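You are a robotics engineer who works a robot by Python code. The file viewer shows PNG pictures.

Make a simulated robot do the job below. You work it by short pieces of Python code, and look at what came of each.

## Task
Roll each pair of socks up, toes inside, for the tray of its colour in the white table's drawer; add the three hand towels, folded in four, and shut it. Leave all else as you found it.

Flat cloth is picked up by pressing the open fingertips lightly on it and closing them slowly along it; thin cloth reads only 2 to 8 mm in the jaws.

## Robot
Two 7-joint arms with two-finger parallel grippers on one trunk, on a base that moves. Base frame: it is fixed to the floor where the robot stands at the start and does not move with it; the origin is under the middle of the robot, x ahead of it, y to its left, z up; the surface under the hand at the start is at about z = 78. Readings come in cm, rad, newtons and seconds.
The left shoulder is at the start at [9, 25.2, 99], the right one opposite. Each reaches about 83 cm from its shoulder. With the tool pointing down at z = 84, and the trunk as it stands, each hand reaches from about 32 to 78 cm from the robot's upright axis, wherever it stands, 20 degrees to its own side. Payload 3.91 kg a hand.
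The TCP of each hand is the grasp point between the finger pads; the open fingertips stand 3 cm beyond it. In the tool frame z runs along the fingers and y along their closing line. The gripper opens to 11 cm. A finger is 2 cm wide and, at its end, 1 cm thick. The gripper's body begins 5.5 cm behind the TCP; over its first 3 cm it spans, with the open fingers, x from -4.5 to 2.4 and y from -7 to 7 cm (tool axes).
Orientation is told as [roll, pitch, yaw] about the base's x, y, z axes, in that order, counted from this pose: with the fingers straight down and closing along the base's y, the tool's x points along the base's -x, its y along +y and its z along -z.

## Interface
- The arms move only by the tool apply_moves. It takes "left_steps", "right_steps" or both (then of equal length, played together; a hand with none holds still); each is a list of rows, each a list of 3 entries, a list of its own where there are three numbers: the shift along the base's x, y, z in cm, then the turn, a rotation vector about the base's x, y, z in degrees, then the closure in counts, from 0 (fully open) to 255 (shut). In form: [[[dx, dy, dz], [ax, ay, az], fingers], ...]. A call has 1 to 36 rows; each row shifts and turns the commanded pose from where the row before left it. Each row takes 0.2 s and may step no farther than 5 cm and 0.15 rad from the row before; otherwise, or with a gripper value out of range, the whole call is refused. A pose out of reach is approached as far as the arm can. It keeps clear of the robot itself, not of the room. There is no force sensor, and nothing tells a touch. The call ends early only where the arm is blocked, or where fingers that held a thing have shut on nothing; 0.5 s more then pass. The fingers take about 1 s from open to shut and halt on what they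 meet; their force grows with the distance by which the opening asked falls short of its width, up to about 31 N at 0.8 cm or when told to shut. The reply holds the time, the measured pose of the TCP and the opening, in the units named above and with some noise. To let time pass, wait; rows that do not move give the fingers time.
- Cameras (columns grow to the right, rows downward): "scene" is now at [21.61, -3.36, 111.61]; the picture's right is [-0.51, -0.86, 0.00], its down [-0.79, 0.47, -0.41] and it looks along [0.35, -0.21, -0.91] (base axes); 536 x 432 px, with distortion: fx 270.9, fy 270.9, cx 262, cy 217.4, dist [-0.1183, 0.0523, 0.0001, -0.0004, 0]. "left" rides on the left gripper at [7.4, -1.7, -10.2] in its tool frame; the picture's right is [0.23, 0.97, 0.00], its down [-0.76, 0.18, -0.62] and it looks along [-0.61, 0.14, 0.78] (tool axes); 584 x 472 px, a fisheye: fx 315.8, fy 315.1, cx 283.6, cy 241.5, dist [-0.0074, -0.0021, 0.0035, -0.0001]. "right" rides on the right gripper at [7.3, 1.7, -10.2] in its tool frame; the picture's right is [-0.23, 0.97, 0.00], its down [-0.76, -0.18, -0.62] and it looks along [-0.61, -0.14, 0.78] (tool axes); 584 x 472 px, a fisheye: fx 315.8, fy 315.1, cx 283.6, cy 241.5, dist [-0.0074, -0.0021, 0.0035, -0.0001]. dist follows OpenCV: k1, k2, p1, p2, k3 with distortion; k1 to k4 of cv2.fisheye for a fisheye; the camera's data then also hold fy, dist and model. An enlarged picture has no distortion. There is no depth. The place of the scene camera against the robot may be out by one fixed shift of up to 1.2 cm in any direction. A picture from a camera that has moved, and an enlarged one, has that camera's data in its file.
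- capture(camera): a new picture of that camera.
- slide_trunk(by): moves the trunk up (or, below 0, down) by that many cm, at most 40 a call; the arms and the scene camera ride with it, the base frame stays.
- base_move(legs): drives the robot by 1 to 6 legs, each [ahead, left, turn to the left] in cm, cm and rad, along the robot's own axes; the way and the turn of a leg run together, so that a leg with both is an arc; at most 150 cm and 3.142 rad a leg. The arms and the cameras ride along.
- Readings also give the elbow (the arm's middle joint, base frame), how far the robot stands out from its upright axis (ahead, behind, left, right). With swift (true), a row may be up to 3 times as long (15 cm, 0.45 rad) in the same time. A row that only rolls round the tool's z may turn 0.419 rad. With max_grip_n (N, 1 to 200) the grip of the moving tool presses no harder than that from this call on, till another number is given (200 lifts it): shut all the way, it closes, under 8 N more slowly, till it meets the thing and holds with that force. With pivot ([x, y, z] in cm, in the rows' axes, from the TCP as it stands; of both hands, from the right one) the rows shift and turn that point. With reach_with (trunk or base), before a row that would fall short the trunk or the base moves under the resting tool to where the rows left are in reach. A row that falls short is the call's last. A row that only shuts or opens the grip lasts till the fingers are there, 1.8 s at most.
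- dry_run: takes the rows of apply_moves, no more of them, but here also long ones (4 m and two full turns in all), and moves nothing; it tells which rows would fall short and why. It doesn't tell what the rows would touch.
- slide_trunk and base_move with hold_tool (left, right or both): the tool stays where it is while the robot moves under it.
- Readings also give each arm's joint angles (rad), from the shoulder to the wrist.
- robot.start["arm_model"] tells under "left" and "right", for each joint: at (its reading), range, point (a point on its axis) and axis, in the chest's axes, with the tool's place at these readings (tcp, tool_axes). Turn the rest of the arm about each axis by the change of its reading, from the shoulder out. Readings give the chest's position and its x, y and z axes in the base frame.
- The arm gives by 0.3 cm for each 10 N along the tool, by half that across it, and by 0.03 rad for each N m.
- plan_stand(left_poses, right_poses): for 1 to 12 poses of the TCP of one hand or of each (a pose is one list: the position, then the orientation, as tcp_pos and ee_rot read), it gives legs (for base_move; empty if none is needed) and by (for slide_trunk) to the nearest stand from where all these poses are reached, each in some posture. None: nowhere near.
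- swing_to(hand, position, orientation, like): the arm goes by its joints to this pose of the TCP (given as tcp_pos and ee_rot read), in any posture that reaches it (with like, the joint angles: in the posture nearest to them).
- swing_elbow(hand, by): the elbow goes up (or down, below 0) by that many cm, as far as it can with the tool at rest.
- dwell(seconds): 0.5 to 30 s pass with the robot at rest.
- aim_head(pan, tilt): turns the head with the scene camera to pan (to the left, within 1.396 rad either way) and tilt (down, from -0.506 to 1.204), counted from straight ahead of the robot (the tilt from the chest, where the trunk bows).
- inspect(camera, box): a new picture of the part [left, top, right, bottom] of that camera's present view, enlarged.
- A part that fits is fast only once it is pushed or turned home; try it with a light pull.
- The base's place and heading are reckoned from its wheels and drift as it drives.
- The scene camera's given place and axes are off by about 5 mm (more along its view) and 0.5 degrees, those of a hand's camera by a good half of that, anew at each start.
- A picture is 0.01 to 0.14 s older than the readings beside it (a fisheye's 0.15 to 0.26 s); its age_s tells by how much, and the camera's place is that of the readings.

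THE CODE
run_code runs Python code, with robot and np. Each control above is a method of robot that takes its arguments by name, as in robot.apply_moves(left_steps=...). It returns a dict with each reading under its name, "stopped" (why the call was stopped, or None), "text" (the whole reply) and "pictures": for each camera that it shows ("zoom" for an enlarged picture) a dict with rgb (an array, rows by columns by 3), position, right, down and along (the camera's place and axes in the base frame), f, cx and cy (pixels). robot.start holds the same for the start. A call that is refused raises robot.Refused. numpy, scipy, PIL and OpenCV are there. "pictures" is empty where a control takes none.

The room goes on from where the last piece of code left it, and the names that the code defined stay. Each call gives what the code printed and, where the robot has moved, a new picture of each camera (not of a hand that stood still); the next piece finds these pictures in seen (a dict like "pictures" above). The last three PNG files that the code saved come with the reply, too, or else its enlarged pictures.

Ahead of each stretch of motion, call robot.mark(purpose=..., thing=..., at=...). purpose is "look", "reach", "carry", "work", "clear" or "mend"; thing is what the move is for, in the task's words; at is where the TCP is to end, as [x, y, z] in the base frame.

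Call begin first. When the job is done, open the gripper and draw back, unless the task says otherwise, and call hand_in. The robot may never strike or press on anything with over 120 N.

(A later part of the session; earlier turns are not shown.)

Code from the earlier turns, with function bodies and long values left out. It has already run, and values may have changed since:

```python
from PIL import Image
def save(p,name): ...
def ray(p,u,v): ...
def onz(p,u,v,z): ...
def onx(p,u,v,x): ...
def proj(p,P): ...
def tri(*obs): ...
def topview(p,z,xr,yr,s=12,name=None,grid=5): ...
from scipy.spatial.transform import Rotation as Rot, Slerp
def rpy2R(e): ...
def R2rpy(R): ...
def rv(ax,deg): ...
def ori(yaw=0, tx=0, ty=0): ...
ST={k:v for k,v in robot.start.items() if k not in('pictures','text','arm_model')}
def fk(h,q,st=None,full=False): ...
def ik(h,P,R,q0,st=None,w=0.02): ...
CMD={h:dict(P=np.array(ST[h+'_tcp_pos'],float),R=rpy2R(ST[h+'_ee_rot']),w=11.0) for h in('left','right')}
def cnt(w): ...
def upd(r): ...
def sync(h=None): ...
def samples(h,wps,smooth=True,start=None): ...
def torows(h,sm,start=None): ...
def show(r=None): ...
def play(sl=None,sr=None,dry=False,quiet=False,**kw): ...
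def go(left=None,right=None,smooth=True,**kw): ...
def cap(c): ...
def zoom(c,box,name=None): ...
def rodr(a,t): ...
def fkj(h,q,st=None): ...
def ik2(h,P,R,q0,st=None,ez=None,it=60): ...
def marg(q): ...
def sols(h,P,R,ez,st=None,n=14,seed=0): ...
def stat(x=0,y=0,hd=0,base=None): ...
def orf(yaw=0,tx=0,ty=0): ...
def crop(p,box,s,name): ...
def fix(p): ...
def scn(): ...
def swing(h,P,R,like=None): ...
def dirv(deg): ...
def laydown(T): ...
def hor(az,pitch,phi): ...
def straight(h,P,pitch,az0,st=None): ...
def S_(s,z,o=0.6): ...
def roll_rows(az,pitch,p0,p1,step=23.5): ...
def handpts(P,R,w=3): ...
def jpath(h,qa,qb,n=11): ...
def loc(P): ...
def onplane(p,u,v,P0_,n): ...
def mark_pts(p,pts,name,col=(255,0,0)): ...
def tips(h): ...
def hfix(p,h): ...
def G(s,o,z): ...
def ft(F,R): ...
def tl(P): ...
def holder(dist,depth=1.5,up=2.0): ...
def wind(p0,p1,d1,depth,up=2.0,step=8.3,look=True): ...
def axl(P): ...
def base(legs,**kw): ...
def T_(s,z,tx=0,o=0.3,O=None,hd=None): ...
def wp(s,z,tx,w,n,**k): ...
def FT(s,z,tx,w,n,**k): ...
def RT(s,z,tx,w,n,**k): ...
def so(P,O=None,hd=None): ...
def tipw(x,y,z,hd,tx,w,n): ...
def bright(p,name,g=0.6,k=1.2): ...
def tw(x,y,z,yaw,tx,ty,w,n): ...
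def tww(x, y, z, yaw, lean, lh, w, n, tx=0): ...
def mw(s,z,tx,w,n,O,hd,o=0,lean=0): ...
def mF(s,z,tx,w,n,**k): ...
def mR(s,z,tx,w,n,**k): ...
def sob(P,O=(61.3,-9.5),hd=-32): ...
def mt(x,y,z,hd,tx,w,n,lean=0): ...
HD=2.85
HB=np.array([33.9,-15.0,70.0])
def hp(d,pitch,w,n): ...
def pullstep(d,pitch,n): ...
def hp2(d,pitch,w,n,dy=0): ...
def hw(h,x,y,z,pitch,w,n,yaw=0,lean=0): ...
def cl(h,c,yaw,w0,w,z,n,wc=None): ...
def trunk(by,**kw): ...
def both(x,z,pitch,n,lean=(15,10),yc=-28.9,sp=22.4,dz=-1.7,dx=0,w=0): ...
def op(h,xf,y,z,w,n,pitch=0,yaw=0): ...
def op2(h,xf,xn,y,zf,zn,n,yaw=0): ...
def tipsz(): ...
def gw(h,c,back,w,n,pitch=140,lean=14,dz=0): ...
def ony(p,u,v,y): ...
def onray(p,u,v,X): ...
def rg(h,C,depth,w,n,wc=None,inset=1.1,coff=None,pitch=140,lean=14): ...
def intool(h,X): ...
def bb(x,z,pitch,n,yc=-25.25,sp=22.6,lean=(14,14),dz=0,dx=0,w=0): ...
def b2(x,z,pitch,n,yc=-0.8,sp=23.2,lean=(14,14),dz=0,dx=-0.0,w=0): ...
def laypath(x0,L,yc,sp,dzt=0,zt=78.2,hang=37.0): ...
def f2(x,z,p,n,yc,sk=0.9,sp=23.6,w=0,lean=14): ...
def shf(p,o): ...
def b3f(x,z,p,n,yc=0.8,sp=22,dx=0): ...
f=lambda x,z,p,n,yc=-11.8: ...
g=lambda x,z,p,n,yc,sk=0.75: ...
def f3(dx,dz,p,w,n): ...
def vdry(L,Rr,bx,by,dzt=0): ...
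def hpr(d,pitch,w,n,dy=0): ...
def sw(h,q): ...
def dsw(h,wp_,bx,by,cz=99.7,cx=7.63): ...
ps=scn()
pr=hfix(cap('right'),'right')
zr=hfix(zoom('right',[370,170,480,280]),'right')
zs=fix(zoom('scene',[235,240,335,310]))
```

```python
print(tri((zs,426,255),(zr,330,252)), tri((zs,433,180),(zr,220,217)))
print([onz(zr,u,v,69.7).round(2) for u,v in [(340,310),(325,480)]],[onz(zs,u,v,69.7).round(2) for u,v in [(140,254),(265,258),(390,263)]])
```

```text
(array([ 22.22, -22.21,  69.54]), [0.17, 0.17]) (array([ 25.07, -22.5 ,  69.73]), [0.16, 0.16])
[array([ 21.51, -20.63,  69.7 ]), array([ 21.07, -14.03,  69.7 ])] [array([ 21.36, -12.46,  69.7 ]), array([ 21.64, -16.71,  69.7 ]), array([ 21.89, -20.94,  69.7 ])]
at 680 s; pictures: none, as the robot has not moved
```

```python
HD=3.3; ax=dirv(HD); HBr=np.array([21.3,-16.9,69.65])+12.7*ax
def hpr(d,pitch,w,n,back=1.65):
    R=hor(HD,pitch,-90); return (HBr-d*ax-back*R[:,2],R,w,n)
Rv=hor(HD,47,-90)
Rp=[(np.array([21.5,-29,87.0]),Rv,2.9,4),(np.array([18.5,-20,79.0]),hor(HD,48,-90),2.8,5),hpr(12.7,48,2.8,4,5.5),hpr(12.7,48,2.8,5)]
pull=[hpr(20,51,0,5),hpr(31.5,57,0,8)]
r=go(None,Rp+pull,dry=True)
```

```text
right rows 31 max step 2.88 max deg 0.93
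every row is in reach
at 683 s; pictures: scene
```

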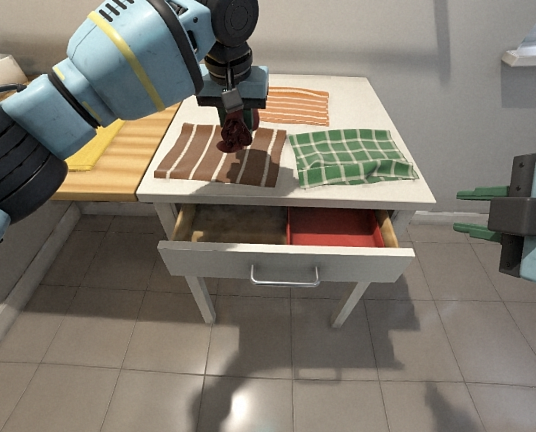

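```python
robot.mark(purpose='reach',thing='drawer handle',at=[float(v) for v in Rp[-1][0]])
go(None,Rp[:3]); 
zr2=hfix(zoom('right',[190,70,400,290]),'right'); bright(zr2,'r.png',0.8,1.05)
B=HBr-12.7*ax
mark_pts(zr2,[B+t*dirv(HD+90) for t in (-4,-2,0,2,4)],'m.png'); print(intool('right',B))
```

```text
left [41.79 -5.54 88.93] err [ 0.28  0.11 -0.24] rot err [-0.05  0.29  0.1 ] w 2.81 q [ 2.19  0.18 -1.2   1.03  1.21 -1.72  0.76] elb [15.3, 13.82, 99.1]
right [ 17.94 -16.99  73.52] err [ 0.31  0.12 -0.22] rot err [-0.01  0.12 -0.08] w 2.9 q [ 1.74  0.33 -1.54  2.22  0.39 -1.84  0.06] elb [11.2, -47.8, 83.9]
t 686.7 base [-26.76, -14.93, 0.002] chest [-19.46, -14.75, 99.72]
[0.1  0.08 2.12]
at 687 s; pictures: scene, right, r.png, m.png
```

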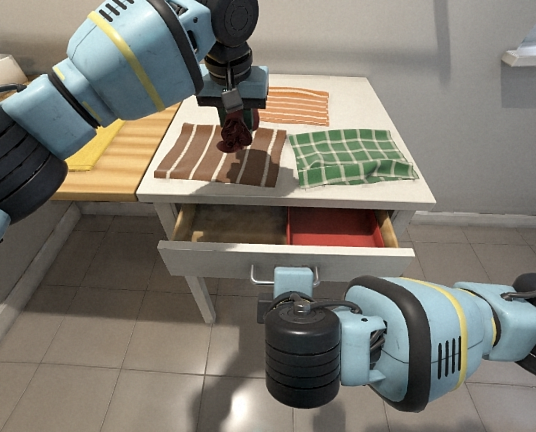

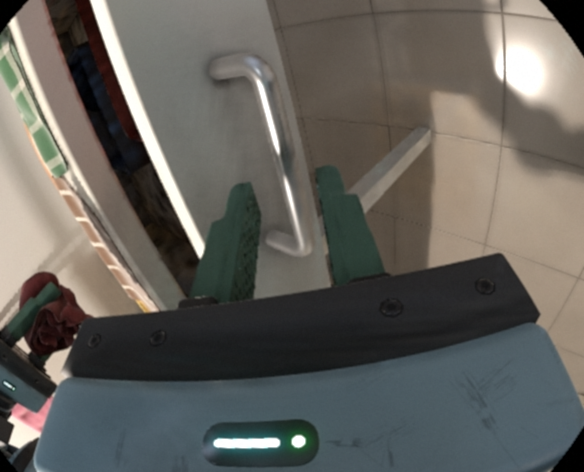

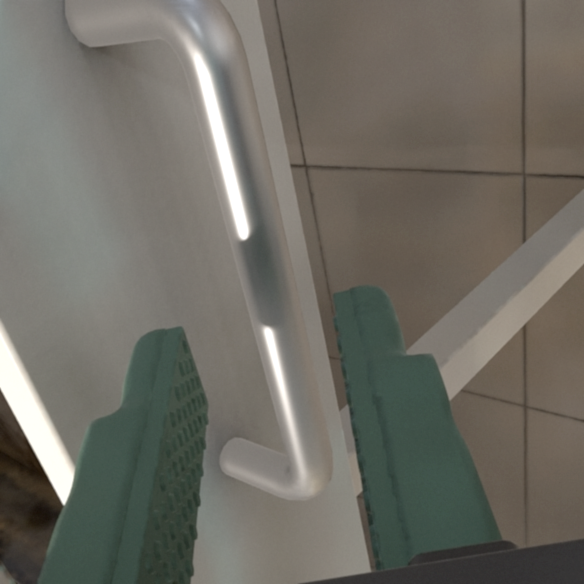

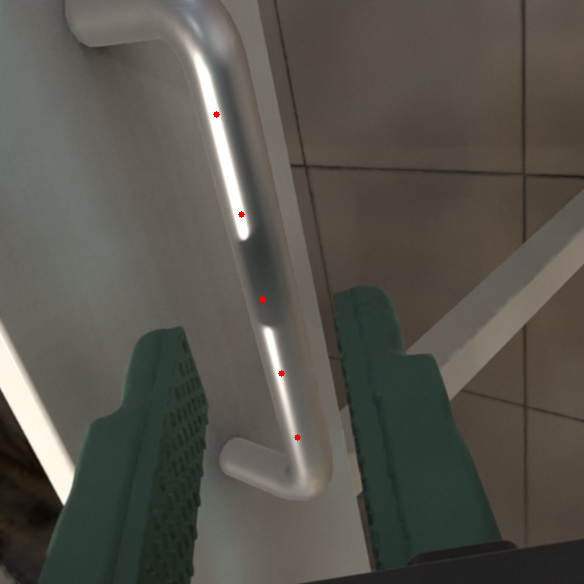

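```python
sync()
HBr=HBr+np.array([-0.1,0,-0.1])
go(None,[hpr(12.7,48,2.8,5),hpr(12.7,48,0,1)],quiet=True,max_grip_n=200)
go(None,[(None,None,0,3)]); print('grip',ST['right_gripper_width'])
if 0.9<ST['right_gripper_width']<1.4:
    pull=[hpr(14,48.5,0,3),hpr(21,51.5,0,6),hpr(29.5,56,0,7),hpr(31.8,57,0,4)]
    robot.mark(purpose='work',thing='drawer',at=[float(v) for v in pull[-1][0]])
    go(None,pull)
    ps=scn(); Image.fromarray(ps['rgb']).resize((1072,864),Image.BICUBIC).save('s.png')
```

```text
left [41.8  -5.53 88.92] err [ 0.01  0.01 -0.01] rot err [0. 0. 0.] w 2.81 q [ 2.19  0.18 -1.21  1.03  1.21 -1.72  0.76] elb [15.3, 13.82, 99.1]
right [ 20.17 -16.91  70.96] err [0.07 0.05 0.18] rot err [-0.11 -0.12  0.03] w 1.17 q [ 1.73  0.34 -1.58  2.13  0.36 -1.74  0.04] elb [10.9, -48.3, 83.7]
t 692.7 base [-26.76, -14.93, 0.002] chest [-19.46, -14.76, 99.73]
grip 1.17
left [41.82 -5.5  88.87] err [ 0.03  0.04 -0.06] rot err [-0.11  0.   -0.02] w 2.81 q [ 2.19  0.18 -1.2   1.03  1.21 -1.72  0.76] elb [15.3, 13.79, 98.98]
right [  1.64 -17.9   71.37] err [0.41 0.15 0.44] rot err [ 0.09 -1.49 -0.02] w 1.17 q [ 1.93  0.06 -1.94  2.51  0.68 -2.03  0.78] elb [13.98, -38.99, 88.21]
t 697.3 base [-26.76, -14.93, 0.002] chest [-19.41, -14.75, 99.71]
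at 697 s; pictures: scene, right, s.png
```

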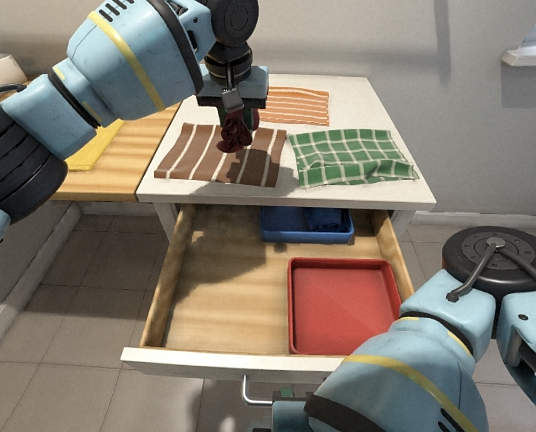

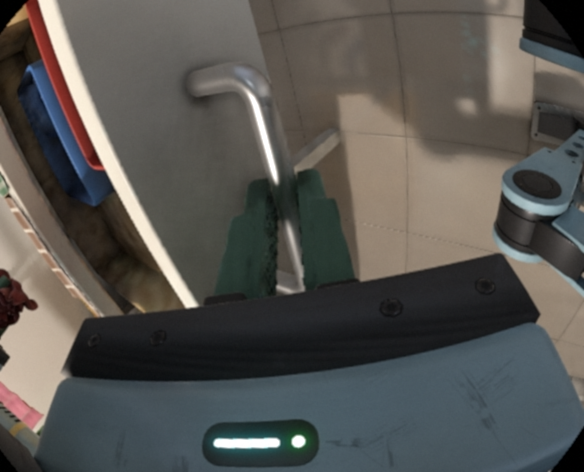

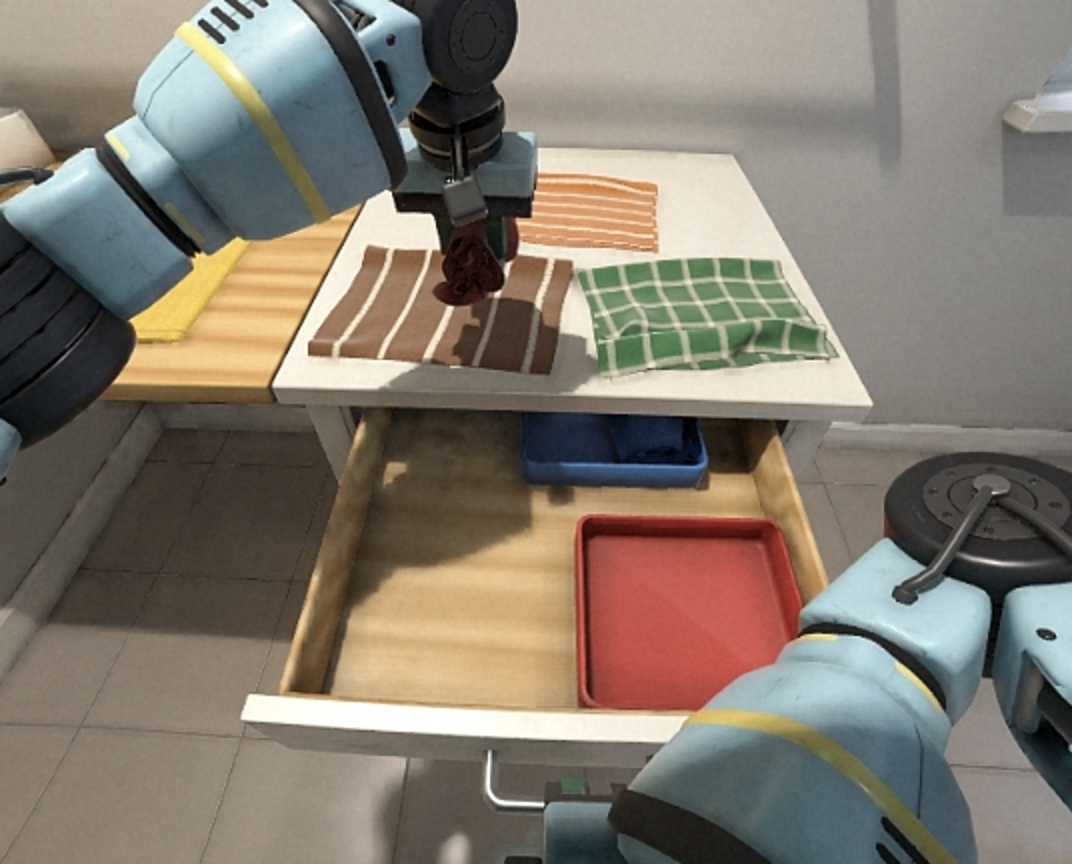

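```python
for nm,(u,v),zz in [('trayFL',(578,517),69.3),('trayFR',(775,519),69.3),('trayNL',(581,706),69.3),('blueNL',(524,463),69.3),('blueNR',(706,465),69.3),('wallN',(289,691),73.8),('wallF',(367,410),73.8),('floorN',(326,693),65),('floorF',(384,440),65),('panelInnerL',(248,694),74.3),('panelInnerM',(660,716),74.3),('trayfloorFL',(591,545),65.3)]:
    print(nm,onz(ps,u/2,v/2,zz).round(1))
def hq(tip,az,pitch,w,n):
    R=hor(az,pitch,-90); return (ft(tip,R),R,w,n)
rel=[hpr(31.3,57,2.8,3)]
P,R,_,_=hpr(31.3,60,2.8,4,4.0); rel.append((P+np.array([0,2.6,0]),R,2.8,4))
rel+=[hq([5.5,-15.5,78],3,72,2.8,5),hq([15,-22,86],10,80,3,6),hq([27,-42,90],25,82,4,8)]
r=go(None,rel,dry=True)
```

```text
trayFL [ 27.3 -17.2  69.3]
trayFR [ 28.8 -36.7  69.3]
trayNL [  9.9 -18.2  69.3]
blueNL [ 33.4 -11.3  69.3]
blueNR [ 35.  -30.5  69.3]
wallN [ 7.3  3.  73.8]
wallF [35.1  5.2 73.8]
floorN [ 9.6  3.5 65. ]
floorF [38.5  6.1 65. ]
panelInnerL [ 6.6  5.6 74.3]
panelInnerM [  8.4 -23.3  74.3]
trayfloorFL [ 26.6 -18.9  65.3]
right rows 26 max step 3.55 max deg 2.4
right hand would fall short: row 6, 7, 8, 9, 10 (row 6: the arm would meet the robot's body; short by 0.9 cm and 0.017 rad; another posture of the arm reaches the last pose; with reach_with the robot looks for a place from which the rows are in reach)
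at 701 s; pictures: scene
```

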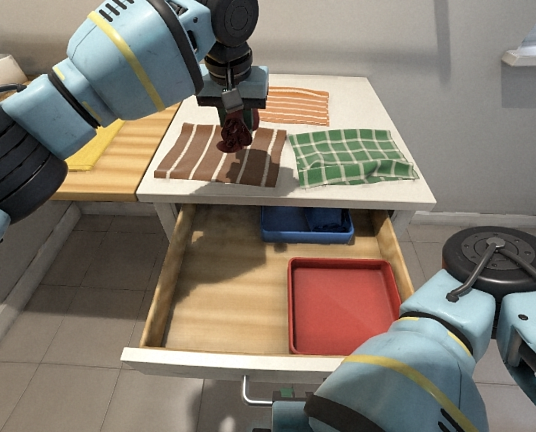

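```python
def relp(p1,dy,p2,az=0):
    rel=[hpr(31.3,58,2.8,3)]
    R=hor(HD+az,p1,-90); rel.append((HBr-31.3*ax-3.9*R[:,2]+np.array([0,dy,0]),R,2.8,5))
    rel+=[hq([4.0,-18+dy,77],HD+az,p2,2.8,4),hq([14,-22,85],10,82,3,6),hq([27,-42,90],25,82,4,8)]
    return rel
for a_ in [(66,0,76),(70,0,80),(66,1,76),(72,1,82),(70,0,80,10),(75,-1,85)]:
    print(a_); r=go(None,relp(*a_),dry=True)
```

```text
(66, 0, 76)
right rows 26 max step 3.83 max deg 2.5
right hand would fall short: row 10, 11 (row 10: the arm would meet the robot's body; short by 0.7 cm and 0.017 rad; another posture of the arm reaches the last pose; with reach_with the robot looks for a place from which the rows are in reach)
(70, 0, 80)
right rows 26 max step 3.84 max deg 2.5
every row is in reach
(66, 1, 76)
right rows 26 max step 3.75 max deg 2.5
right hand would fall short: row 10, 11, 12 (row 10: the arm would meet the robot's body; short by 1.1 cm and 0.017 rad; another posture of the arm reaches the last pose; with reach_with the robot looks for a place from which the rows are in reach)
(72, 1, 82)
right rows 26 max step 3.76 max deg 2.8
every row is in reach
(70, 0, 80, 10)
right rows 26 max step 3.85 max deg 3.12
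right hand would fall short: row 6, 8 (row 6: joint 4 at its end (1 is at the shoulder); short by 0.6 cm and 0.052 rad; another posture of the arm reaches the last pose; with reach_with the robot looks for a place from which the rows are in reach)
(75, -1, 85)
right rows 26 max step 3.94 max deg 3.4
every row is in reach
at 705 s; pictures: scene
```

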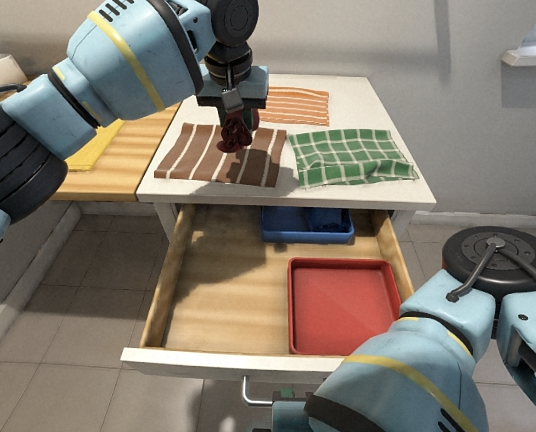

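```python
FLIP=np.diag([-1.,-1.,1.])
def ph(x,y,z,yaw,pitch,w,n,far=False,lean=0):
    R=ori(yaw,lean,pitch)@(FLIP if far else np.eye(3)); return (ft([x,y,z],R),R,w,n)
rel=relp(70,0,80)[:2]+[hq([3.2,-18,77],HD,82,2.2,4),hq([13,-23,85],14,84,2.5,6),ph(28,-41,90,-42,8,3.5,8,True),ph(40,-43,90,-10,12,4.5,6,True)]
Lp=[(None,None,2.2,16),tw(33,-11,86,1,0,12,2.2,7),tw(21,-25,78,3,0,12,2.2,9),tw(19.6,-26.6,70.5,3,0,12,2.2,6)]
r=go(Lp+[tw(19.6,-26.6,66.5,3,0,12,2.2,4)],rel+[(None,None,None,10)],dry=True)
for i,(p,R,w) in enumerate(samples('right',rel)[:14]): print(i,(p+3*R[:,2]).round(1),round(w,1))
```

```text
left rows 42 max step 2.73 max deg 0.26
right rows 42 max step 3.51 max deg 5.37
every row is in reach
0 [  3.1 -17.9  68.4] 0.9
1 [  3.3 -17.9  68.4] 1.9
2 [  3.3 -17.9  68.4] 2.8
3 [  3.2 -17.9  68.5] 2.8
4 [  3.  -18.   68.7] 2.8
5 [  2.7 -18.   69.2] 2.8
6 [  2.5 -18.   69.7] 2.8
7 [  2.3 -18.   70.4] 2.8
8 [  2.3 -18.   71.5] 2.6
9 [  2.5 -18.   73.3] 2.5
10 [  2.8 -18.   75.3] 2.4
11 [  3.2 -18.   77. ] 2.2
12 [  4.1 -18.2  78.5] 2.2
13 [  5.5 -18.8  80. ] 2.3
at 706 s; pictures: scene
```

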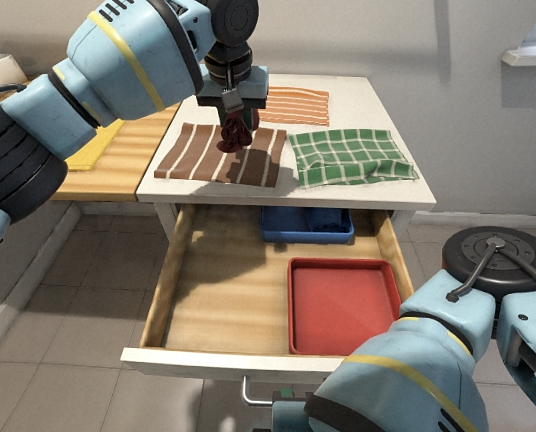

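```python
SL=samples('left',Lp); SR=samples('right',rel); SR=SR+[SR[-1]]*(len(SL)-len(SR))
robot.mark(purpose='clear',thing='drawer handle',at=[float(v) for v in SR[15][0]])
play(None,SR[:16],quiet=True)
robot.mark(purpose='carry',thing='red pair of socks',at=[float(v) for v in Lp[-1][0]])
play(SL[16:],SR[16:]); tipsz()
pl=hfix(cap('left'),'left'); bright(pl,'l.png',0.7,1.1)
z=fix(zoom('scene',[250,200,420,370])); bright(z,'s.png',0.7,1.1)
```

```text
left [ 18.91 -26.65  73.39] err [-0.07 -0.02 -0.04] rot err [ 0.   -0.09 -0.19] w 2.81 q [ 2.   -0.11 -1.57  1.54  1.16 -1.62  1.68] elb [14.2, 3.98, 91.9]
right [ 39.36 -42.91  92.99] err [-0.03 -0.02  0.06] rot err [-0.28  0.02  0.34] w 4.5 q [ 2.38  0.65 -1.46  1.28  1.49 -1.68 -2.35] elb [10.0, -57.69, 103.8]
t 714.2 base [-26.76, -14.93, 0.002] chest [-19.47, -14.78, 99.69]
left [ 19.47 -25.22  70.46] [ 19.61 -28.02  70.46]
right [ 39.6  -45.25  90.07] [ 40.35 -40.81  90.04]
at 715 s; pictures: scene, right, left, l.png, s.png
```

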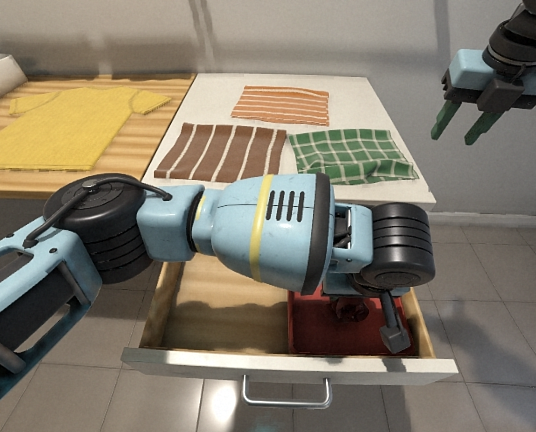

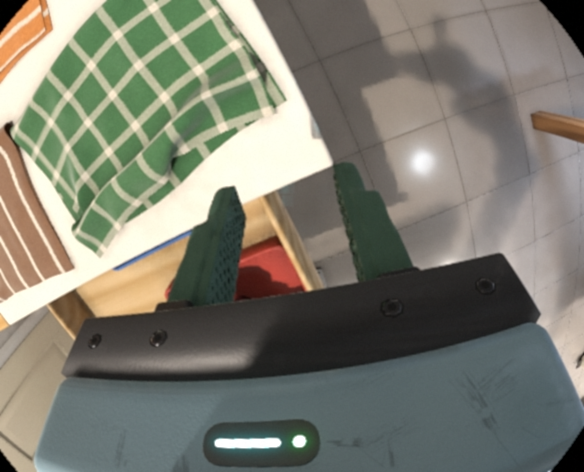

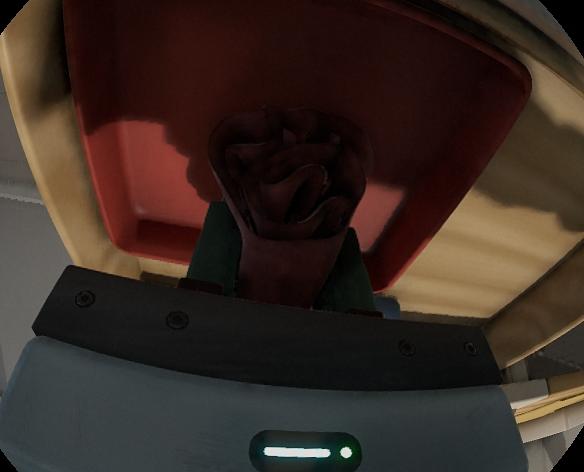

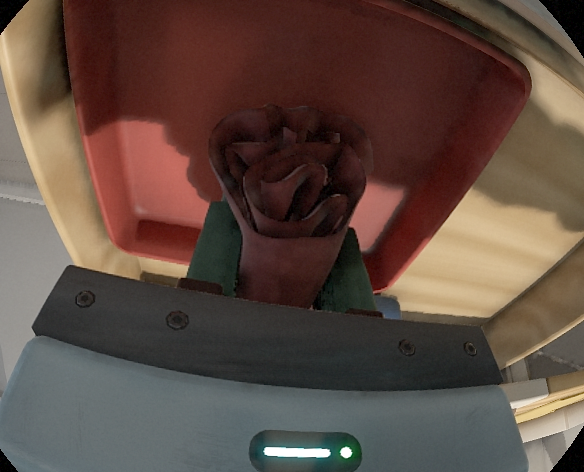

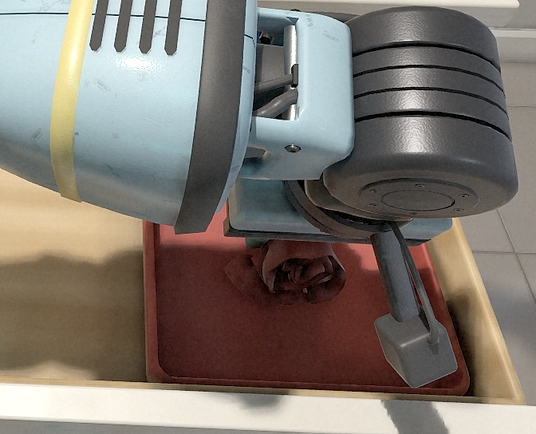

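```python
print([onz(pl,u,v,69.3).round(1) for u,v in [(531,76),(390,285),(110,256)]])
print(tri((pl,531,76),(z,148,378)))
go([tw(19.6,-26.7,66.6,3,0,12,2.2,6)],None); tipsz()
zl=hfix(zoom('left',[130,20,450,300]),'left'); bright(zl,'l.png',0.55,1.25)
z=fix(zoom('scene',[280,260,400,360])); bright(z,'s.png',0.55,1.25)
```

```text
[array([  9.1, -17.9,  69.3]), array([ 26.1, -16.3,  69.3]), array([ 29.7, -37.3,  69.3])]
(array([  9.42, -18.1 ,  69.75]), [0.38, 0.38])
left [ 18.95 -26.77  69.79] err [-0.03 -0.04  0.26] rot err [ 0.02 -0.32 -0.31] w 2.81 q [ 1.96 -0.11 -1.63  1.51  1.11 -1.55  1.68] elb [13.81, 3.79, 90.38]
right [ 39.32 -42.91  93.02] err [-0.07 -0.02  0.09] rot err [-0.28  0.02  0.34] w 4.5 q [ 2.38  0.65 -1.46  1.28  1.49 -1.68 -2.35] elb [10.0, -57.69, 103.8]
t 719.3 base [-26.76, -14.92, 0.002] chest [-19.51, -14.77, 99.69]
left [ 19.52 -25.34  66.86] [ 19.66 -28.14  66.86]
right [ 39.56 -45.25  90.1 ] [ 40.31 -40.81  90.07]
at 719 s; pictures: scene, left, l.png, s.png
```

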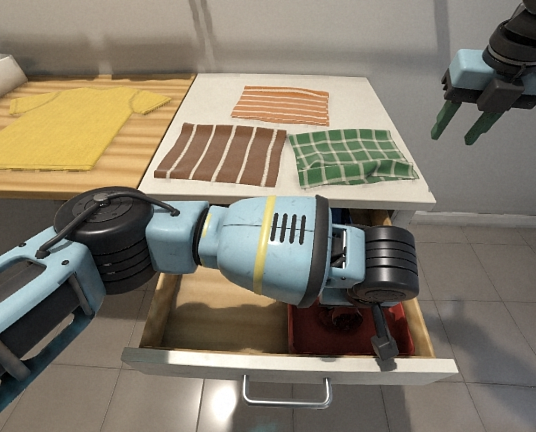

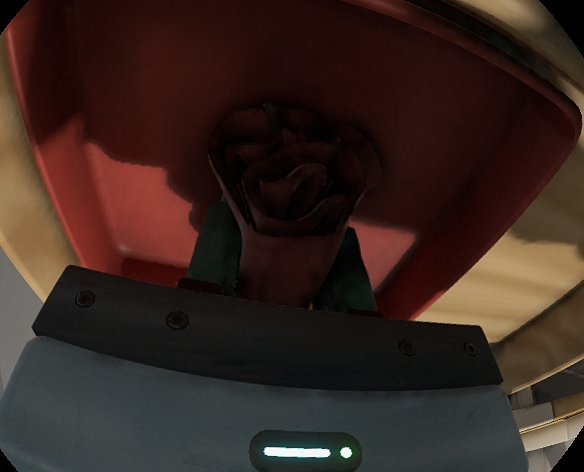

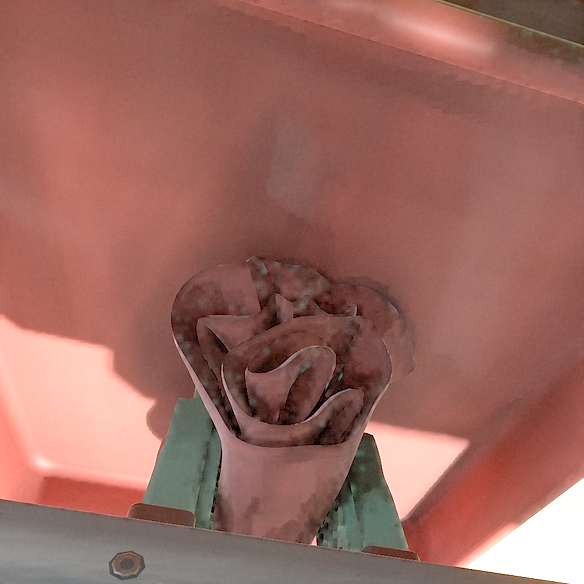

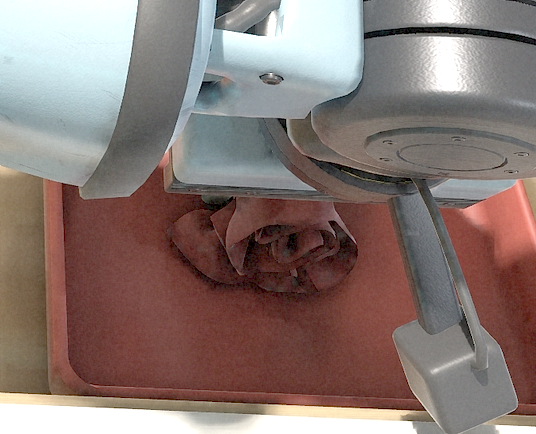

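```python
robot.mark(purpose='clear',thing='red pair of socks',at=[19,-26.7,79])
go([tw(19.6,-26.7,66.85,3,0,12,3.2,2),tw(19.6,-26.7,66.9,3,0,12,6.0,7),tw(19.6,-26.7,67.2,3,0,12,8.6,5)],None,smooth=False,quiet=True,max_grip_n=200)
zl=hfix(zoom('left',[100,20,480,300]),'left'); bright(zl,'l0.png',0.55,1.25)
go([tw(19.4,-26.7,70,3,0,12,9.2,4),tw(19.4,-26.7,76,3,0,13,9.2,4)],None); tipsz()
zl=hfix(zoom('left',[100,0,480,280]),'left'); bright(zl,'l.png',0.55,1.25)
z=fix(zoom('scene',[280,260,400,360])); bright(z,'s.png',0.55,1.25)
```

```text
left [ 18.68 -26.72  78.95] err [-0.05  0.02  0.03] rot err [-0.11 -0.13  0.01] w 9.14 q [ 2.1  -0.11 -1.49  1.58  1.23 -1.69  1.71] elb [14.7, 3.8, 95.01]
right [ 39.36 -42.92  92.99] err [-0.03 -0.03  0.06] rot err [-0.28  0.02  0.34] w 4.5 q [ 2.39  0.65 -1.46  1.28  1.49 -1.68 -2.35] elb [10.0, -57.69, 103.8]
t 724.9 base [-26.76, -14.92, 0.002] chest [-19.46, -14.78, 99.65]
left [ 19.12 -22.13  76.02] [ 19.6  -31.25  76.04]
right [ 39.6  -45.26  90.07] [ 40.35 -40.82  90.04]
at 725 s; pictures: scene, left, l0.png, l.png, s.png
```

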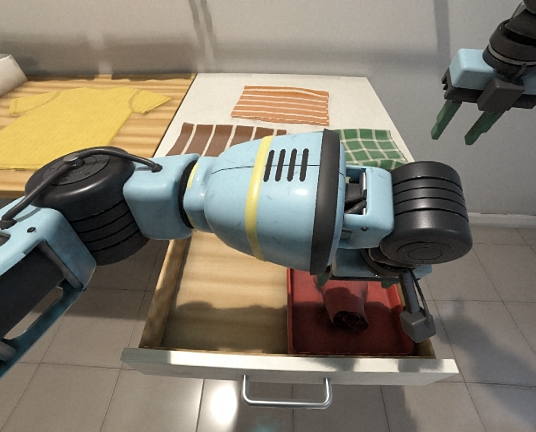

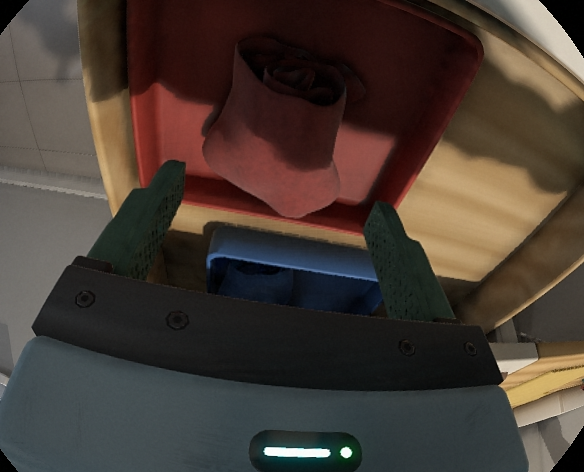

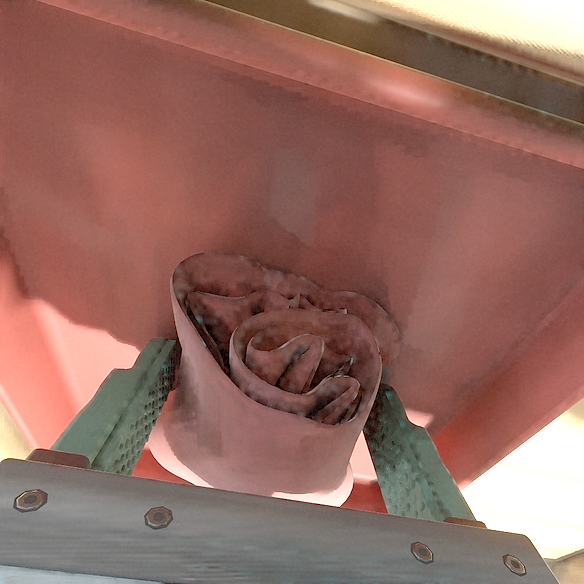

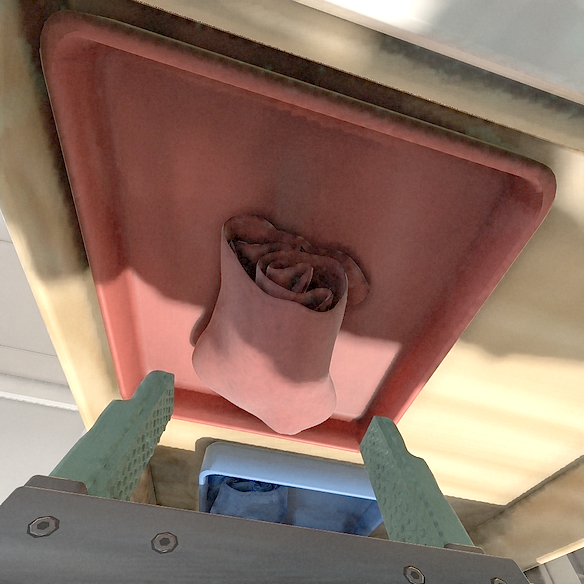

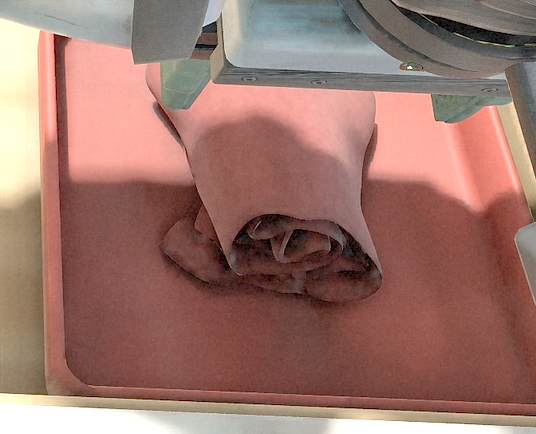

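```python
zg=hfix(zoom('right',[0,0,310,280]),'right'); bright(zg,'r.png',0.9,1.0)
pr=hfix(cap('right'),'right')
topview(zg,78.2,(34,66),(-48,-12),s=24,name='t.png',grid=2);
topview(ps,78.5,(34,66),(-48,-12),s=24,name='t2.png',grid=2);
```

```text
at 725 s; pictures: r.png, t.png, t2.png
```

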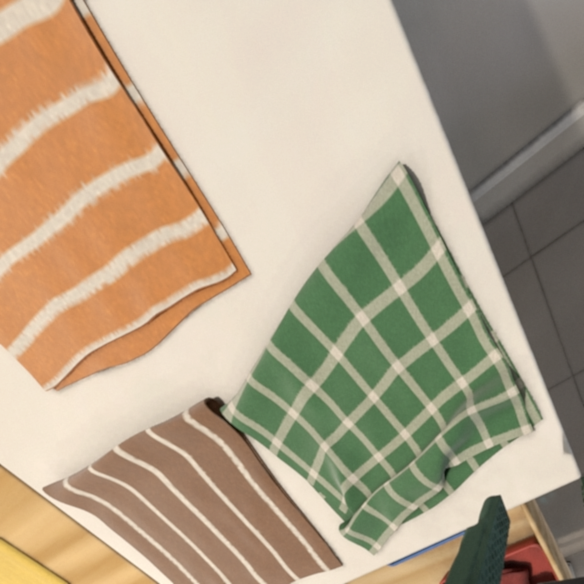

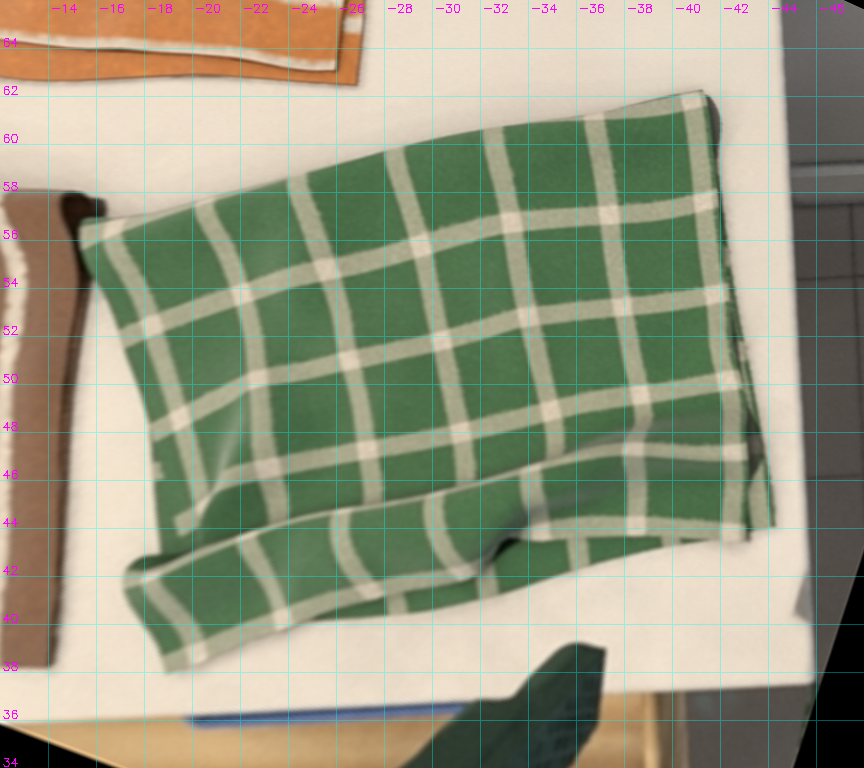

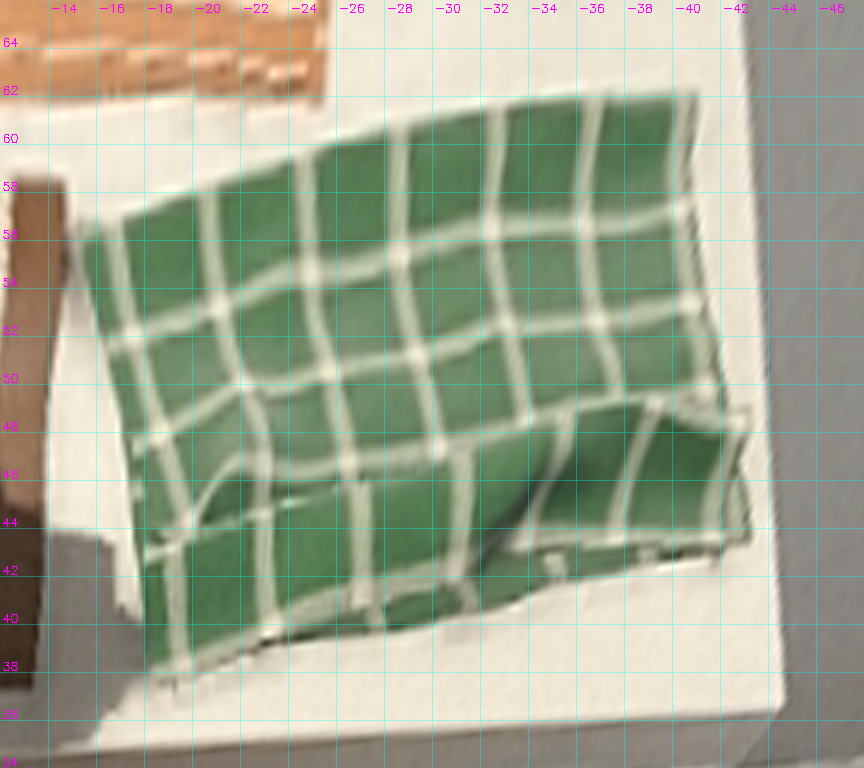

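```python
def pair(cx,cy,z,yaw,sp,pn,pf,w,n,near='left',lean=0,dzl=0.35,dyl=1.3):
    """centre of the two pinches in the right hand's frame -> (left,right) waypoints"""
    d=dirv(yaw)*sp/2; out={}
    for h in('left','right'):
        far=(h!=near); p=np.array([cx,cy,z])+(d if far else -d)+(np.array([0,dyl,dzl]) if h=='left' else 0)
        out[h]=ph(p[0],p[1],p[2],yaw,pf if far else pn,w,n,far,lean)
    return out['left'],out['right']
def LR(path): return [q[0] for q in path],[q[1] for q in path]
for bx,by in [(-19.3,-15),(-18,-17),(-17,-19)]:
    path=[pair(51,-30.1,86,9.5,13.8,26,16,5,1),pair(51,-30.1,78,9.5,13.8,26,16,5,1),pair(51,-30.1,93,9.5,13.8,24,15,0,1)]
    L,Rr=LR(path); L=[ph(30,-29,86,8,22,5,1)]+L; Rr=[ph(52,-38,90,0,14,5,1,True)]+Rr
    print('pinch',bx,by,vdry(L,Rr,bx,by))
for bx,by in [(-25.5,-10),(-27,-10),(-25,-5)]:
    path=[pair(38,-15,93,6,13.8,20,14,0,1),pair(22,1.5,90,3.3,13.8,16,12,0,1),pair(22,1.5,78,3.3,13.8,16,12,0,1),pair(22.7,-11.5,67,3.3,13.8,16,12,0,1,lean=20)]
    L,Rr=LR(path); L=[ph(30,-22,90,8,22,5,1)]+L; Rr=[ph(46,-30,92,0,14,5,1,True)]+Rr
    print('lay',bx,by,vdry(L,Rr,bx,by))
```

```text
pinch -19.3 -15 left hand would fall short: row 2, 3, 4 (row 2: the arm would meet the robot's body; short by 13.8 cm and 0.07 rad; no clear posture reaches the last pose from here; it does with the base 0.0 cm ahead and -10.0 to the left; it does with the tool turned by [-0.471, -0.07, -0.209] rad about the base axes; with reach_with the robot looks for a place from which the rows are in reach)
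right hand would fall short: row 3, 4 (row 3: the arm would meet the other arm; short by 1.1 cm and 0.0 rad; no clear posture reaches the last pose from here; it does with the base 10.0 cm ahead and 0.0 to the left; it does with the tool turned by [0.419, -0.297, 0.105] rad about the base axes; with reach_with the robot looks for a place from which the rows are in reach)
pinch -18 -17 left hand would fall short: row 2, 3 (row 2: the arm would meet the robot's body; short by 4.7 cm and 0.017 rad; no clear posture reaches the last pose from here; it does with the base 0.0 cm ahead and -10.0 to the left; it does with the tool turned by [-0.244, -0.035, -0.105] rad about the base axes; with reach_with the robot looks for a place from which the rows are in reach)
right hand would fall short: row 3 (row 3: the arm would meet the other arm; short by 1.9 cm and 0.0 rad; another posture of the arm reaches the last pose; with reach_with the robot looks for a place from which the rows are in reach)
pinch -17 -19 left hand would fall short: row 2, 3 (row 2: the arm would meet the other arm; short by 1.8 cm and 0.017 rad; the last pose is in reach with the trunk moved by 10.0 cm; with reach_with the robot looks for a place from which the rows are in reach)
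right hand would fall short: row 2, 3 (row 2: the arm would meet the other arm; short by 1.0 cm and 0.017 rad; another posture of the arm reaches the last pose; with reach_with the robot looks for a place from which the rows are in reach)
lay -25.5 -10 every row is in reach
lay -27 -10 left hand would fall short: row 1 (row 1: the arm would meet the robot's body; short by 0.4 cm and 0.0 rad; another posture of the arm reaches the last pose; with reach_with the robot looks for a place from which the rows are in reach)
right hand would fall short: row 2 (row 2: the arm would meet the other arm; short by 2.2 cm and 0.017 rad; the last pose is in reach with the trunk moved by 15.0 cm; with reach_with the robot looks for a place from which the rows are in reach)
lay -25 -5 left hand would fall short: row 1, 2 (row 1: the arm would meet the robot's body; short by 7.5 cm and 0.087 rad; another posture of the arm reaches the last pose; with reach_with the robot looks for a place from which the rows are in reach)
at 725 s; pictures: scene
```

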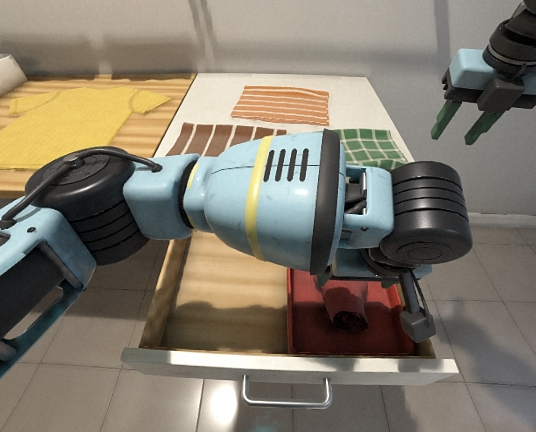

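```python
import re
def short(t): return 'OK' if 'every row' in t else ' | '.join(re.sub(r'; (no clear|another|the last).*','',l).replace('hand would fall short','') for l in t.split('\n'))
for bx,by in [(-19,-21),(-17,-21),(-19,-24),(-16,-24),(-17,-28)]:
  for pn,pf in [(26,16),(30,14),(34,14),(26,8)]:
    path=[pair(51,-30.1,86,9.5,13.8,pn,pf,5,1),pair(51,-30.1,78,9.5,13.8,pn,pf,5,1),pair(51,-30.1,85,9.5,13.8,pn,pf,0,1),pair(49,-28,93,9.5,13.8,pn,pf,0,1)]
    L,Rr=LR(path); L=[ph(32,by-8,86,8,22,5,1)]+L; Rr=[ph(54,by-20,90,0,14,5,1,True)]+Rr
    print(bx,by,pn,pf,short(vdry(L,Rr,bx,by)))
```

```text
-19 -21 26 16 left : row 2, 3 (row 2: the arm would meet the other arm; short by 2.0 cm and 0.017 rad | right : row 2, 3 (row 2: the arm would meet the other arm; short by 3.1 cm and 0.035 rad
-19 -21 30 14 left : row 2, 4 (row 2: the arm would meet the other arm; short by 2.0 cm and 0.017 rad | right : row 2, 3, 4, 5 (row 2: the arm would meet the other arm; short by 2.5 cm and 0.035 rad
-19 -21 34 14 left : row 2, 4, 5 (row 2: the arm would meet the other arm; short by 1.7 cm and 0.035 rad | right : row 2, 3, 4, 5 (row 2: the arm would meet the other arm; short by 2.5 cm and 0.035 rad
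-19 -21 26 8 left : row 2, 4 (row 2: the arm would meet the other arm; short by 1.9 cm and 0.017 rad | right : row 2, 3, 4, 5 (row 2: the arm is stretched; short by 5.3 cm and 0.087 rad
-17 -21 26 16 left : row 2, 4 (row 2: the arm would meet the other arm; short by 1.4 cm and 0.0 rad | right : row 2, 3, 4 (row 2: the arm would meet the other arm; short by 1.1 cm and 0.017 rad
-17 -21 30 14 left : row 4, 5 (row 4: the arm would meet the other arm; short by 5.0 cm and 0.0 rad
-17 -21 34 14 OK
-17 -21 26 8 left : row 2, 3 (row 2: the arm would meet the other arm; short by 1.5 cm and 0.017 rad | right : row 2, 3, 4, 5 (row 2: the arm would meet the other arm; short by 2.4 cm and 0.035 rad
-19 -24 26 16 left : row 2, 4 (row 2: the arm would meet the other arm; short by 2.2 cm and 0.017 rad | right : row 2, 3, 4, 5 (row 2: the arm would meet the other arm; short by 3.8 cm and 0.035 rad
-19 -24 30 14 left : row 2, 4, 5 (row 2: the arm would meet the other arm; short by 2.0 cm and 0.017 rad | right : row 2, 3, 4, 5 (row 2: the arm is stretched; short by 3.9 cm and 0.035 rad
-19 -24 34 14 left : row 4, 5 (row 4: the arm would meet the other arm; short by 3.4 cm and 0.0 rad | right : row 2, 3, 4, 5 (row 2: the arm is stretched; short by 3.9 cm and 0.035 rad
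-19 -24 26 8 left : row 4, 5 (row 4: the arm would meet the other arm; short by 3.1 cm and 0.0 rad | right : row 2, 3, 4, 5 (row 2: the arm is stretched; short by 7.1 cm and 0.087 rad
-16 -24 26 16 left : row 4, 5 (row 4: the arm would meet the other arm; short by 6.3 cm and 0.0 rad
-16 -24 30 14 left : row 2, 4, 5 (row 2: the arm would meet the other arm; short by 0.5 cm and 0.0 rad
-16 -24 34 14 OK
-16 -24 26 8 left : row 2, 4, 5 (row 2: the arm would meet the other arm; short by 0.9 cm and 0.0 rad | right : row 2, 3, 4, 5 (row 2: the arm would meet the other arm; short by 2.1 cm and 0.017 rad
-17 -28 26 16 left : row 2, 3, 4 (row 2: the arm would meet the other arm; short by 0.6 cm and 0.0 rad | right : row 2, 3, 4, 5 (row 2: the arm would meet the other arm; short by 2.6 cm and 0.017 rad
-17 -28 30 14 left : row 2, 4, 5 (row 2: the arm would meet the other arm; short by 0.8 cm and 0.017 rad | right : row 2, 3, 4, 5 (row 2: the arm would meet the robot's body; short by 2.8 cm and 0.017 rad
-17 -28 34 14 left : row 5 (row 5: the arm would meet the other arm; short by 6.5 cm and 0.0 rad | right : row 2, 3, 4, 5 (row 2: the arm would meet the robot's body; short by 2.8 cm and 0.017 rad
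-17 -28 26 8 left : row 5 (row 5: the arm would meet the other arm; short by 4.3 cm and 0.0 rad | right : row 2, 3, 4, 5 (row 2: the arm is stretched; short by 6.2 cm and 0.07 rad
at 725 s; pictures: scene
```

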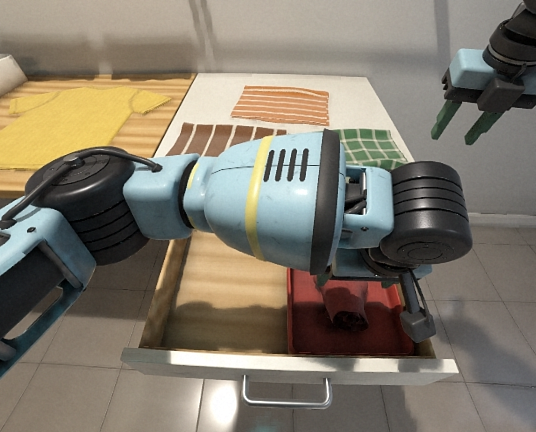

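```python
def vdry2(L,Rr,bx,by,th,pre=True):
    b=ST['robot x, y, heading']; Q=rv([0,0,1],np.degrees(b[2])-th)
    T=lambda p,R:(Q@(p-np.array([bx,by,0]))+np.array([b[0],b[1],0]),Q@R)
    a={}
    for h,W in (('left',L),('right',Rr)):
        if W: a[h+'_steps']=torows(h,[(*T(p,R),w) for p,R,w,n in W])
    try: return short(robot.dry_run(**a)['text'])
    except robot.Refused as e: return 'REFUSED '+str(e)
def inter(path,k=2):
    out=[path[0]]
    for A,B in zip(path[:-1],path[1:]):
        for t in np.arange(1,k+1)/k:
            out.append(tuple(((1-t)*a_[0]+t*b_[0],Slerp([0,1],Rot.from_matrix([a_[1],b_[1]]))(t).as_matrix(),b_[2],1) for a_,b_ in zip(A,B)))
    return out
for bx,by,th in [(-15,-34,12),(-15,-38,18),(-15,-42,22),(-14,-45,22),(-17,-38,22)]:
  for sp,pn,pf in [(13.8,26,16),(12,22,16)]:
    path=[pair(51,-30.1,86,9.5,sp+6,pn,pf+8,5,1),pair(51,-30.1,78,9.5,sp,pn,pf,5,1),pair(51,-30.1,85,9.5,sp,pn,pf,0,1),pair(49,-30,93,9.5,sp,pn,pf,0,1)]
    print(bx,by,th,sp,pn,pf,vdry2(*LR(inter(path)),bx,by,th))
```

```text
-15 -34 12 13.8 26 16 OK
-15 -34 12 12 22 16 OK
-15 -38 18 13.8 26 16 OK
-15 -38 18 12 22 16 OK
-15 -42 22 13.8 26 16 OK
-15 -42 22 12 22 16 OK
-14 -45 22 13.8 26 16 OK
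-14 -45 22 12 22 16 OK
-17 -38 22 13.8 26 16 left : row 7 (row 7: the arm would meet the robot's body; short by 1.0 cm and 0.0 rad
-17 -38 22 12 22 16 left : row 4, 5, 6, 7 (row 4: the arm would meet the robot's body; short by 1.0 cm and 0.0 rad
at 725 s; pictures: scene
```

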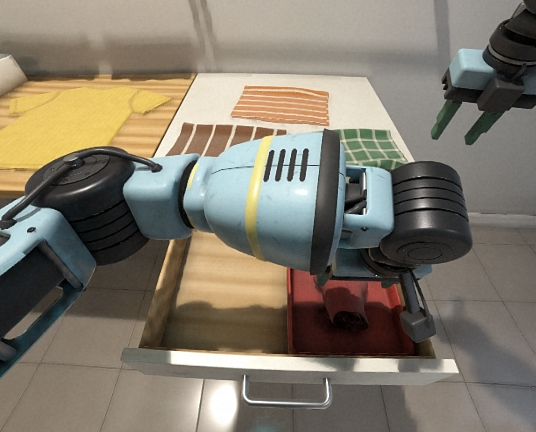

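```python
for bx,by,th in [(-18,-12,12),(-18,-16,18),(-18,-18,22),(-19,-16,22),(-18,-22,26),(-20,-13,18)]:
    sp,pn,pf=14.5,24,16
    path=[pair(48.6,-2,86,-3,sp+6,pn,pf+8,5,1),pair(48.6,-2,78,-3,sp,pn,pf,5,1),pair(48.6,-2,85,-3,sp,pn,pf,0,1),pair(44,-2,93,-3,sp,pn,pf,0,1),
          pair(23,0.5,91,3.3,sp,17,13,0,1),pair(22,0.8,78,3.3,sp,16,12,0,1),pair(22.7,-12,66.5,3.3,sp,16,12,0,1,lean=20),pair(22.7,-12,80,3.3,sp,16,12,0,1,lean=10)]
    print(bx,by,th,vdry2(*LR(inter(path)),bx,by,th),'| drag',vdry2([ph(25,0,88,0,20,4,1)]*2,[ph(55,-14,88,0,25,5,1,True),ph(67,-13,78,0,30,5,1,True)],bx,by,th))
```

```text
-18 -12 12 left : row 9, 15 (row 9: the arm would meet the robot's body; short by 1.7 cm and 0.017 rad | drag OK
-18 -16 18 left : row 15 (row 15: the arm would meet the robot's body; short by 1.1 cm and 0.017 rad | drag OK
-18 -18 22 left : row 15 (row 15: the arm would meet the robot's body; short by 0.9 cm and 0.017 rad | drag OK
-19 -16 22 left : row 15 (row 15: the arm would meet the robot's body; short by 0.6 cm and 0.0 rad | drag OK
-18 -22 26 OK | drag OK
-20 -13 18 OK | drag OK
at 725 s; pictures: scene
```

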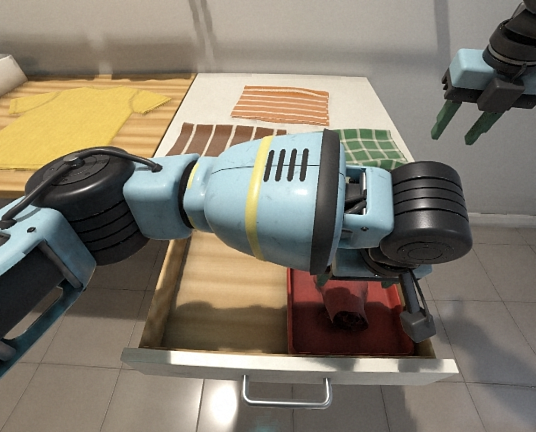

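```python
print('wooden foot',onz(pr,535,120,0).round(0),' edge',onz(pr,583,130,0).round(0), pr['position'])
bright(topview(pr,0,(-80,120),(-200,0),s=4,grid=20),'t.png',0.8,1.0)
```

```text
wooden foot [  11. -133.    0.]  edge [   0. -164.   -0.] [ 44.23 -45.34 104.5 ]
at 725 s; pictures: t.png
```

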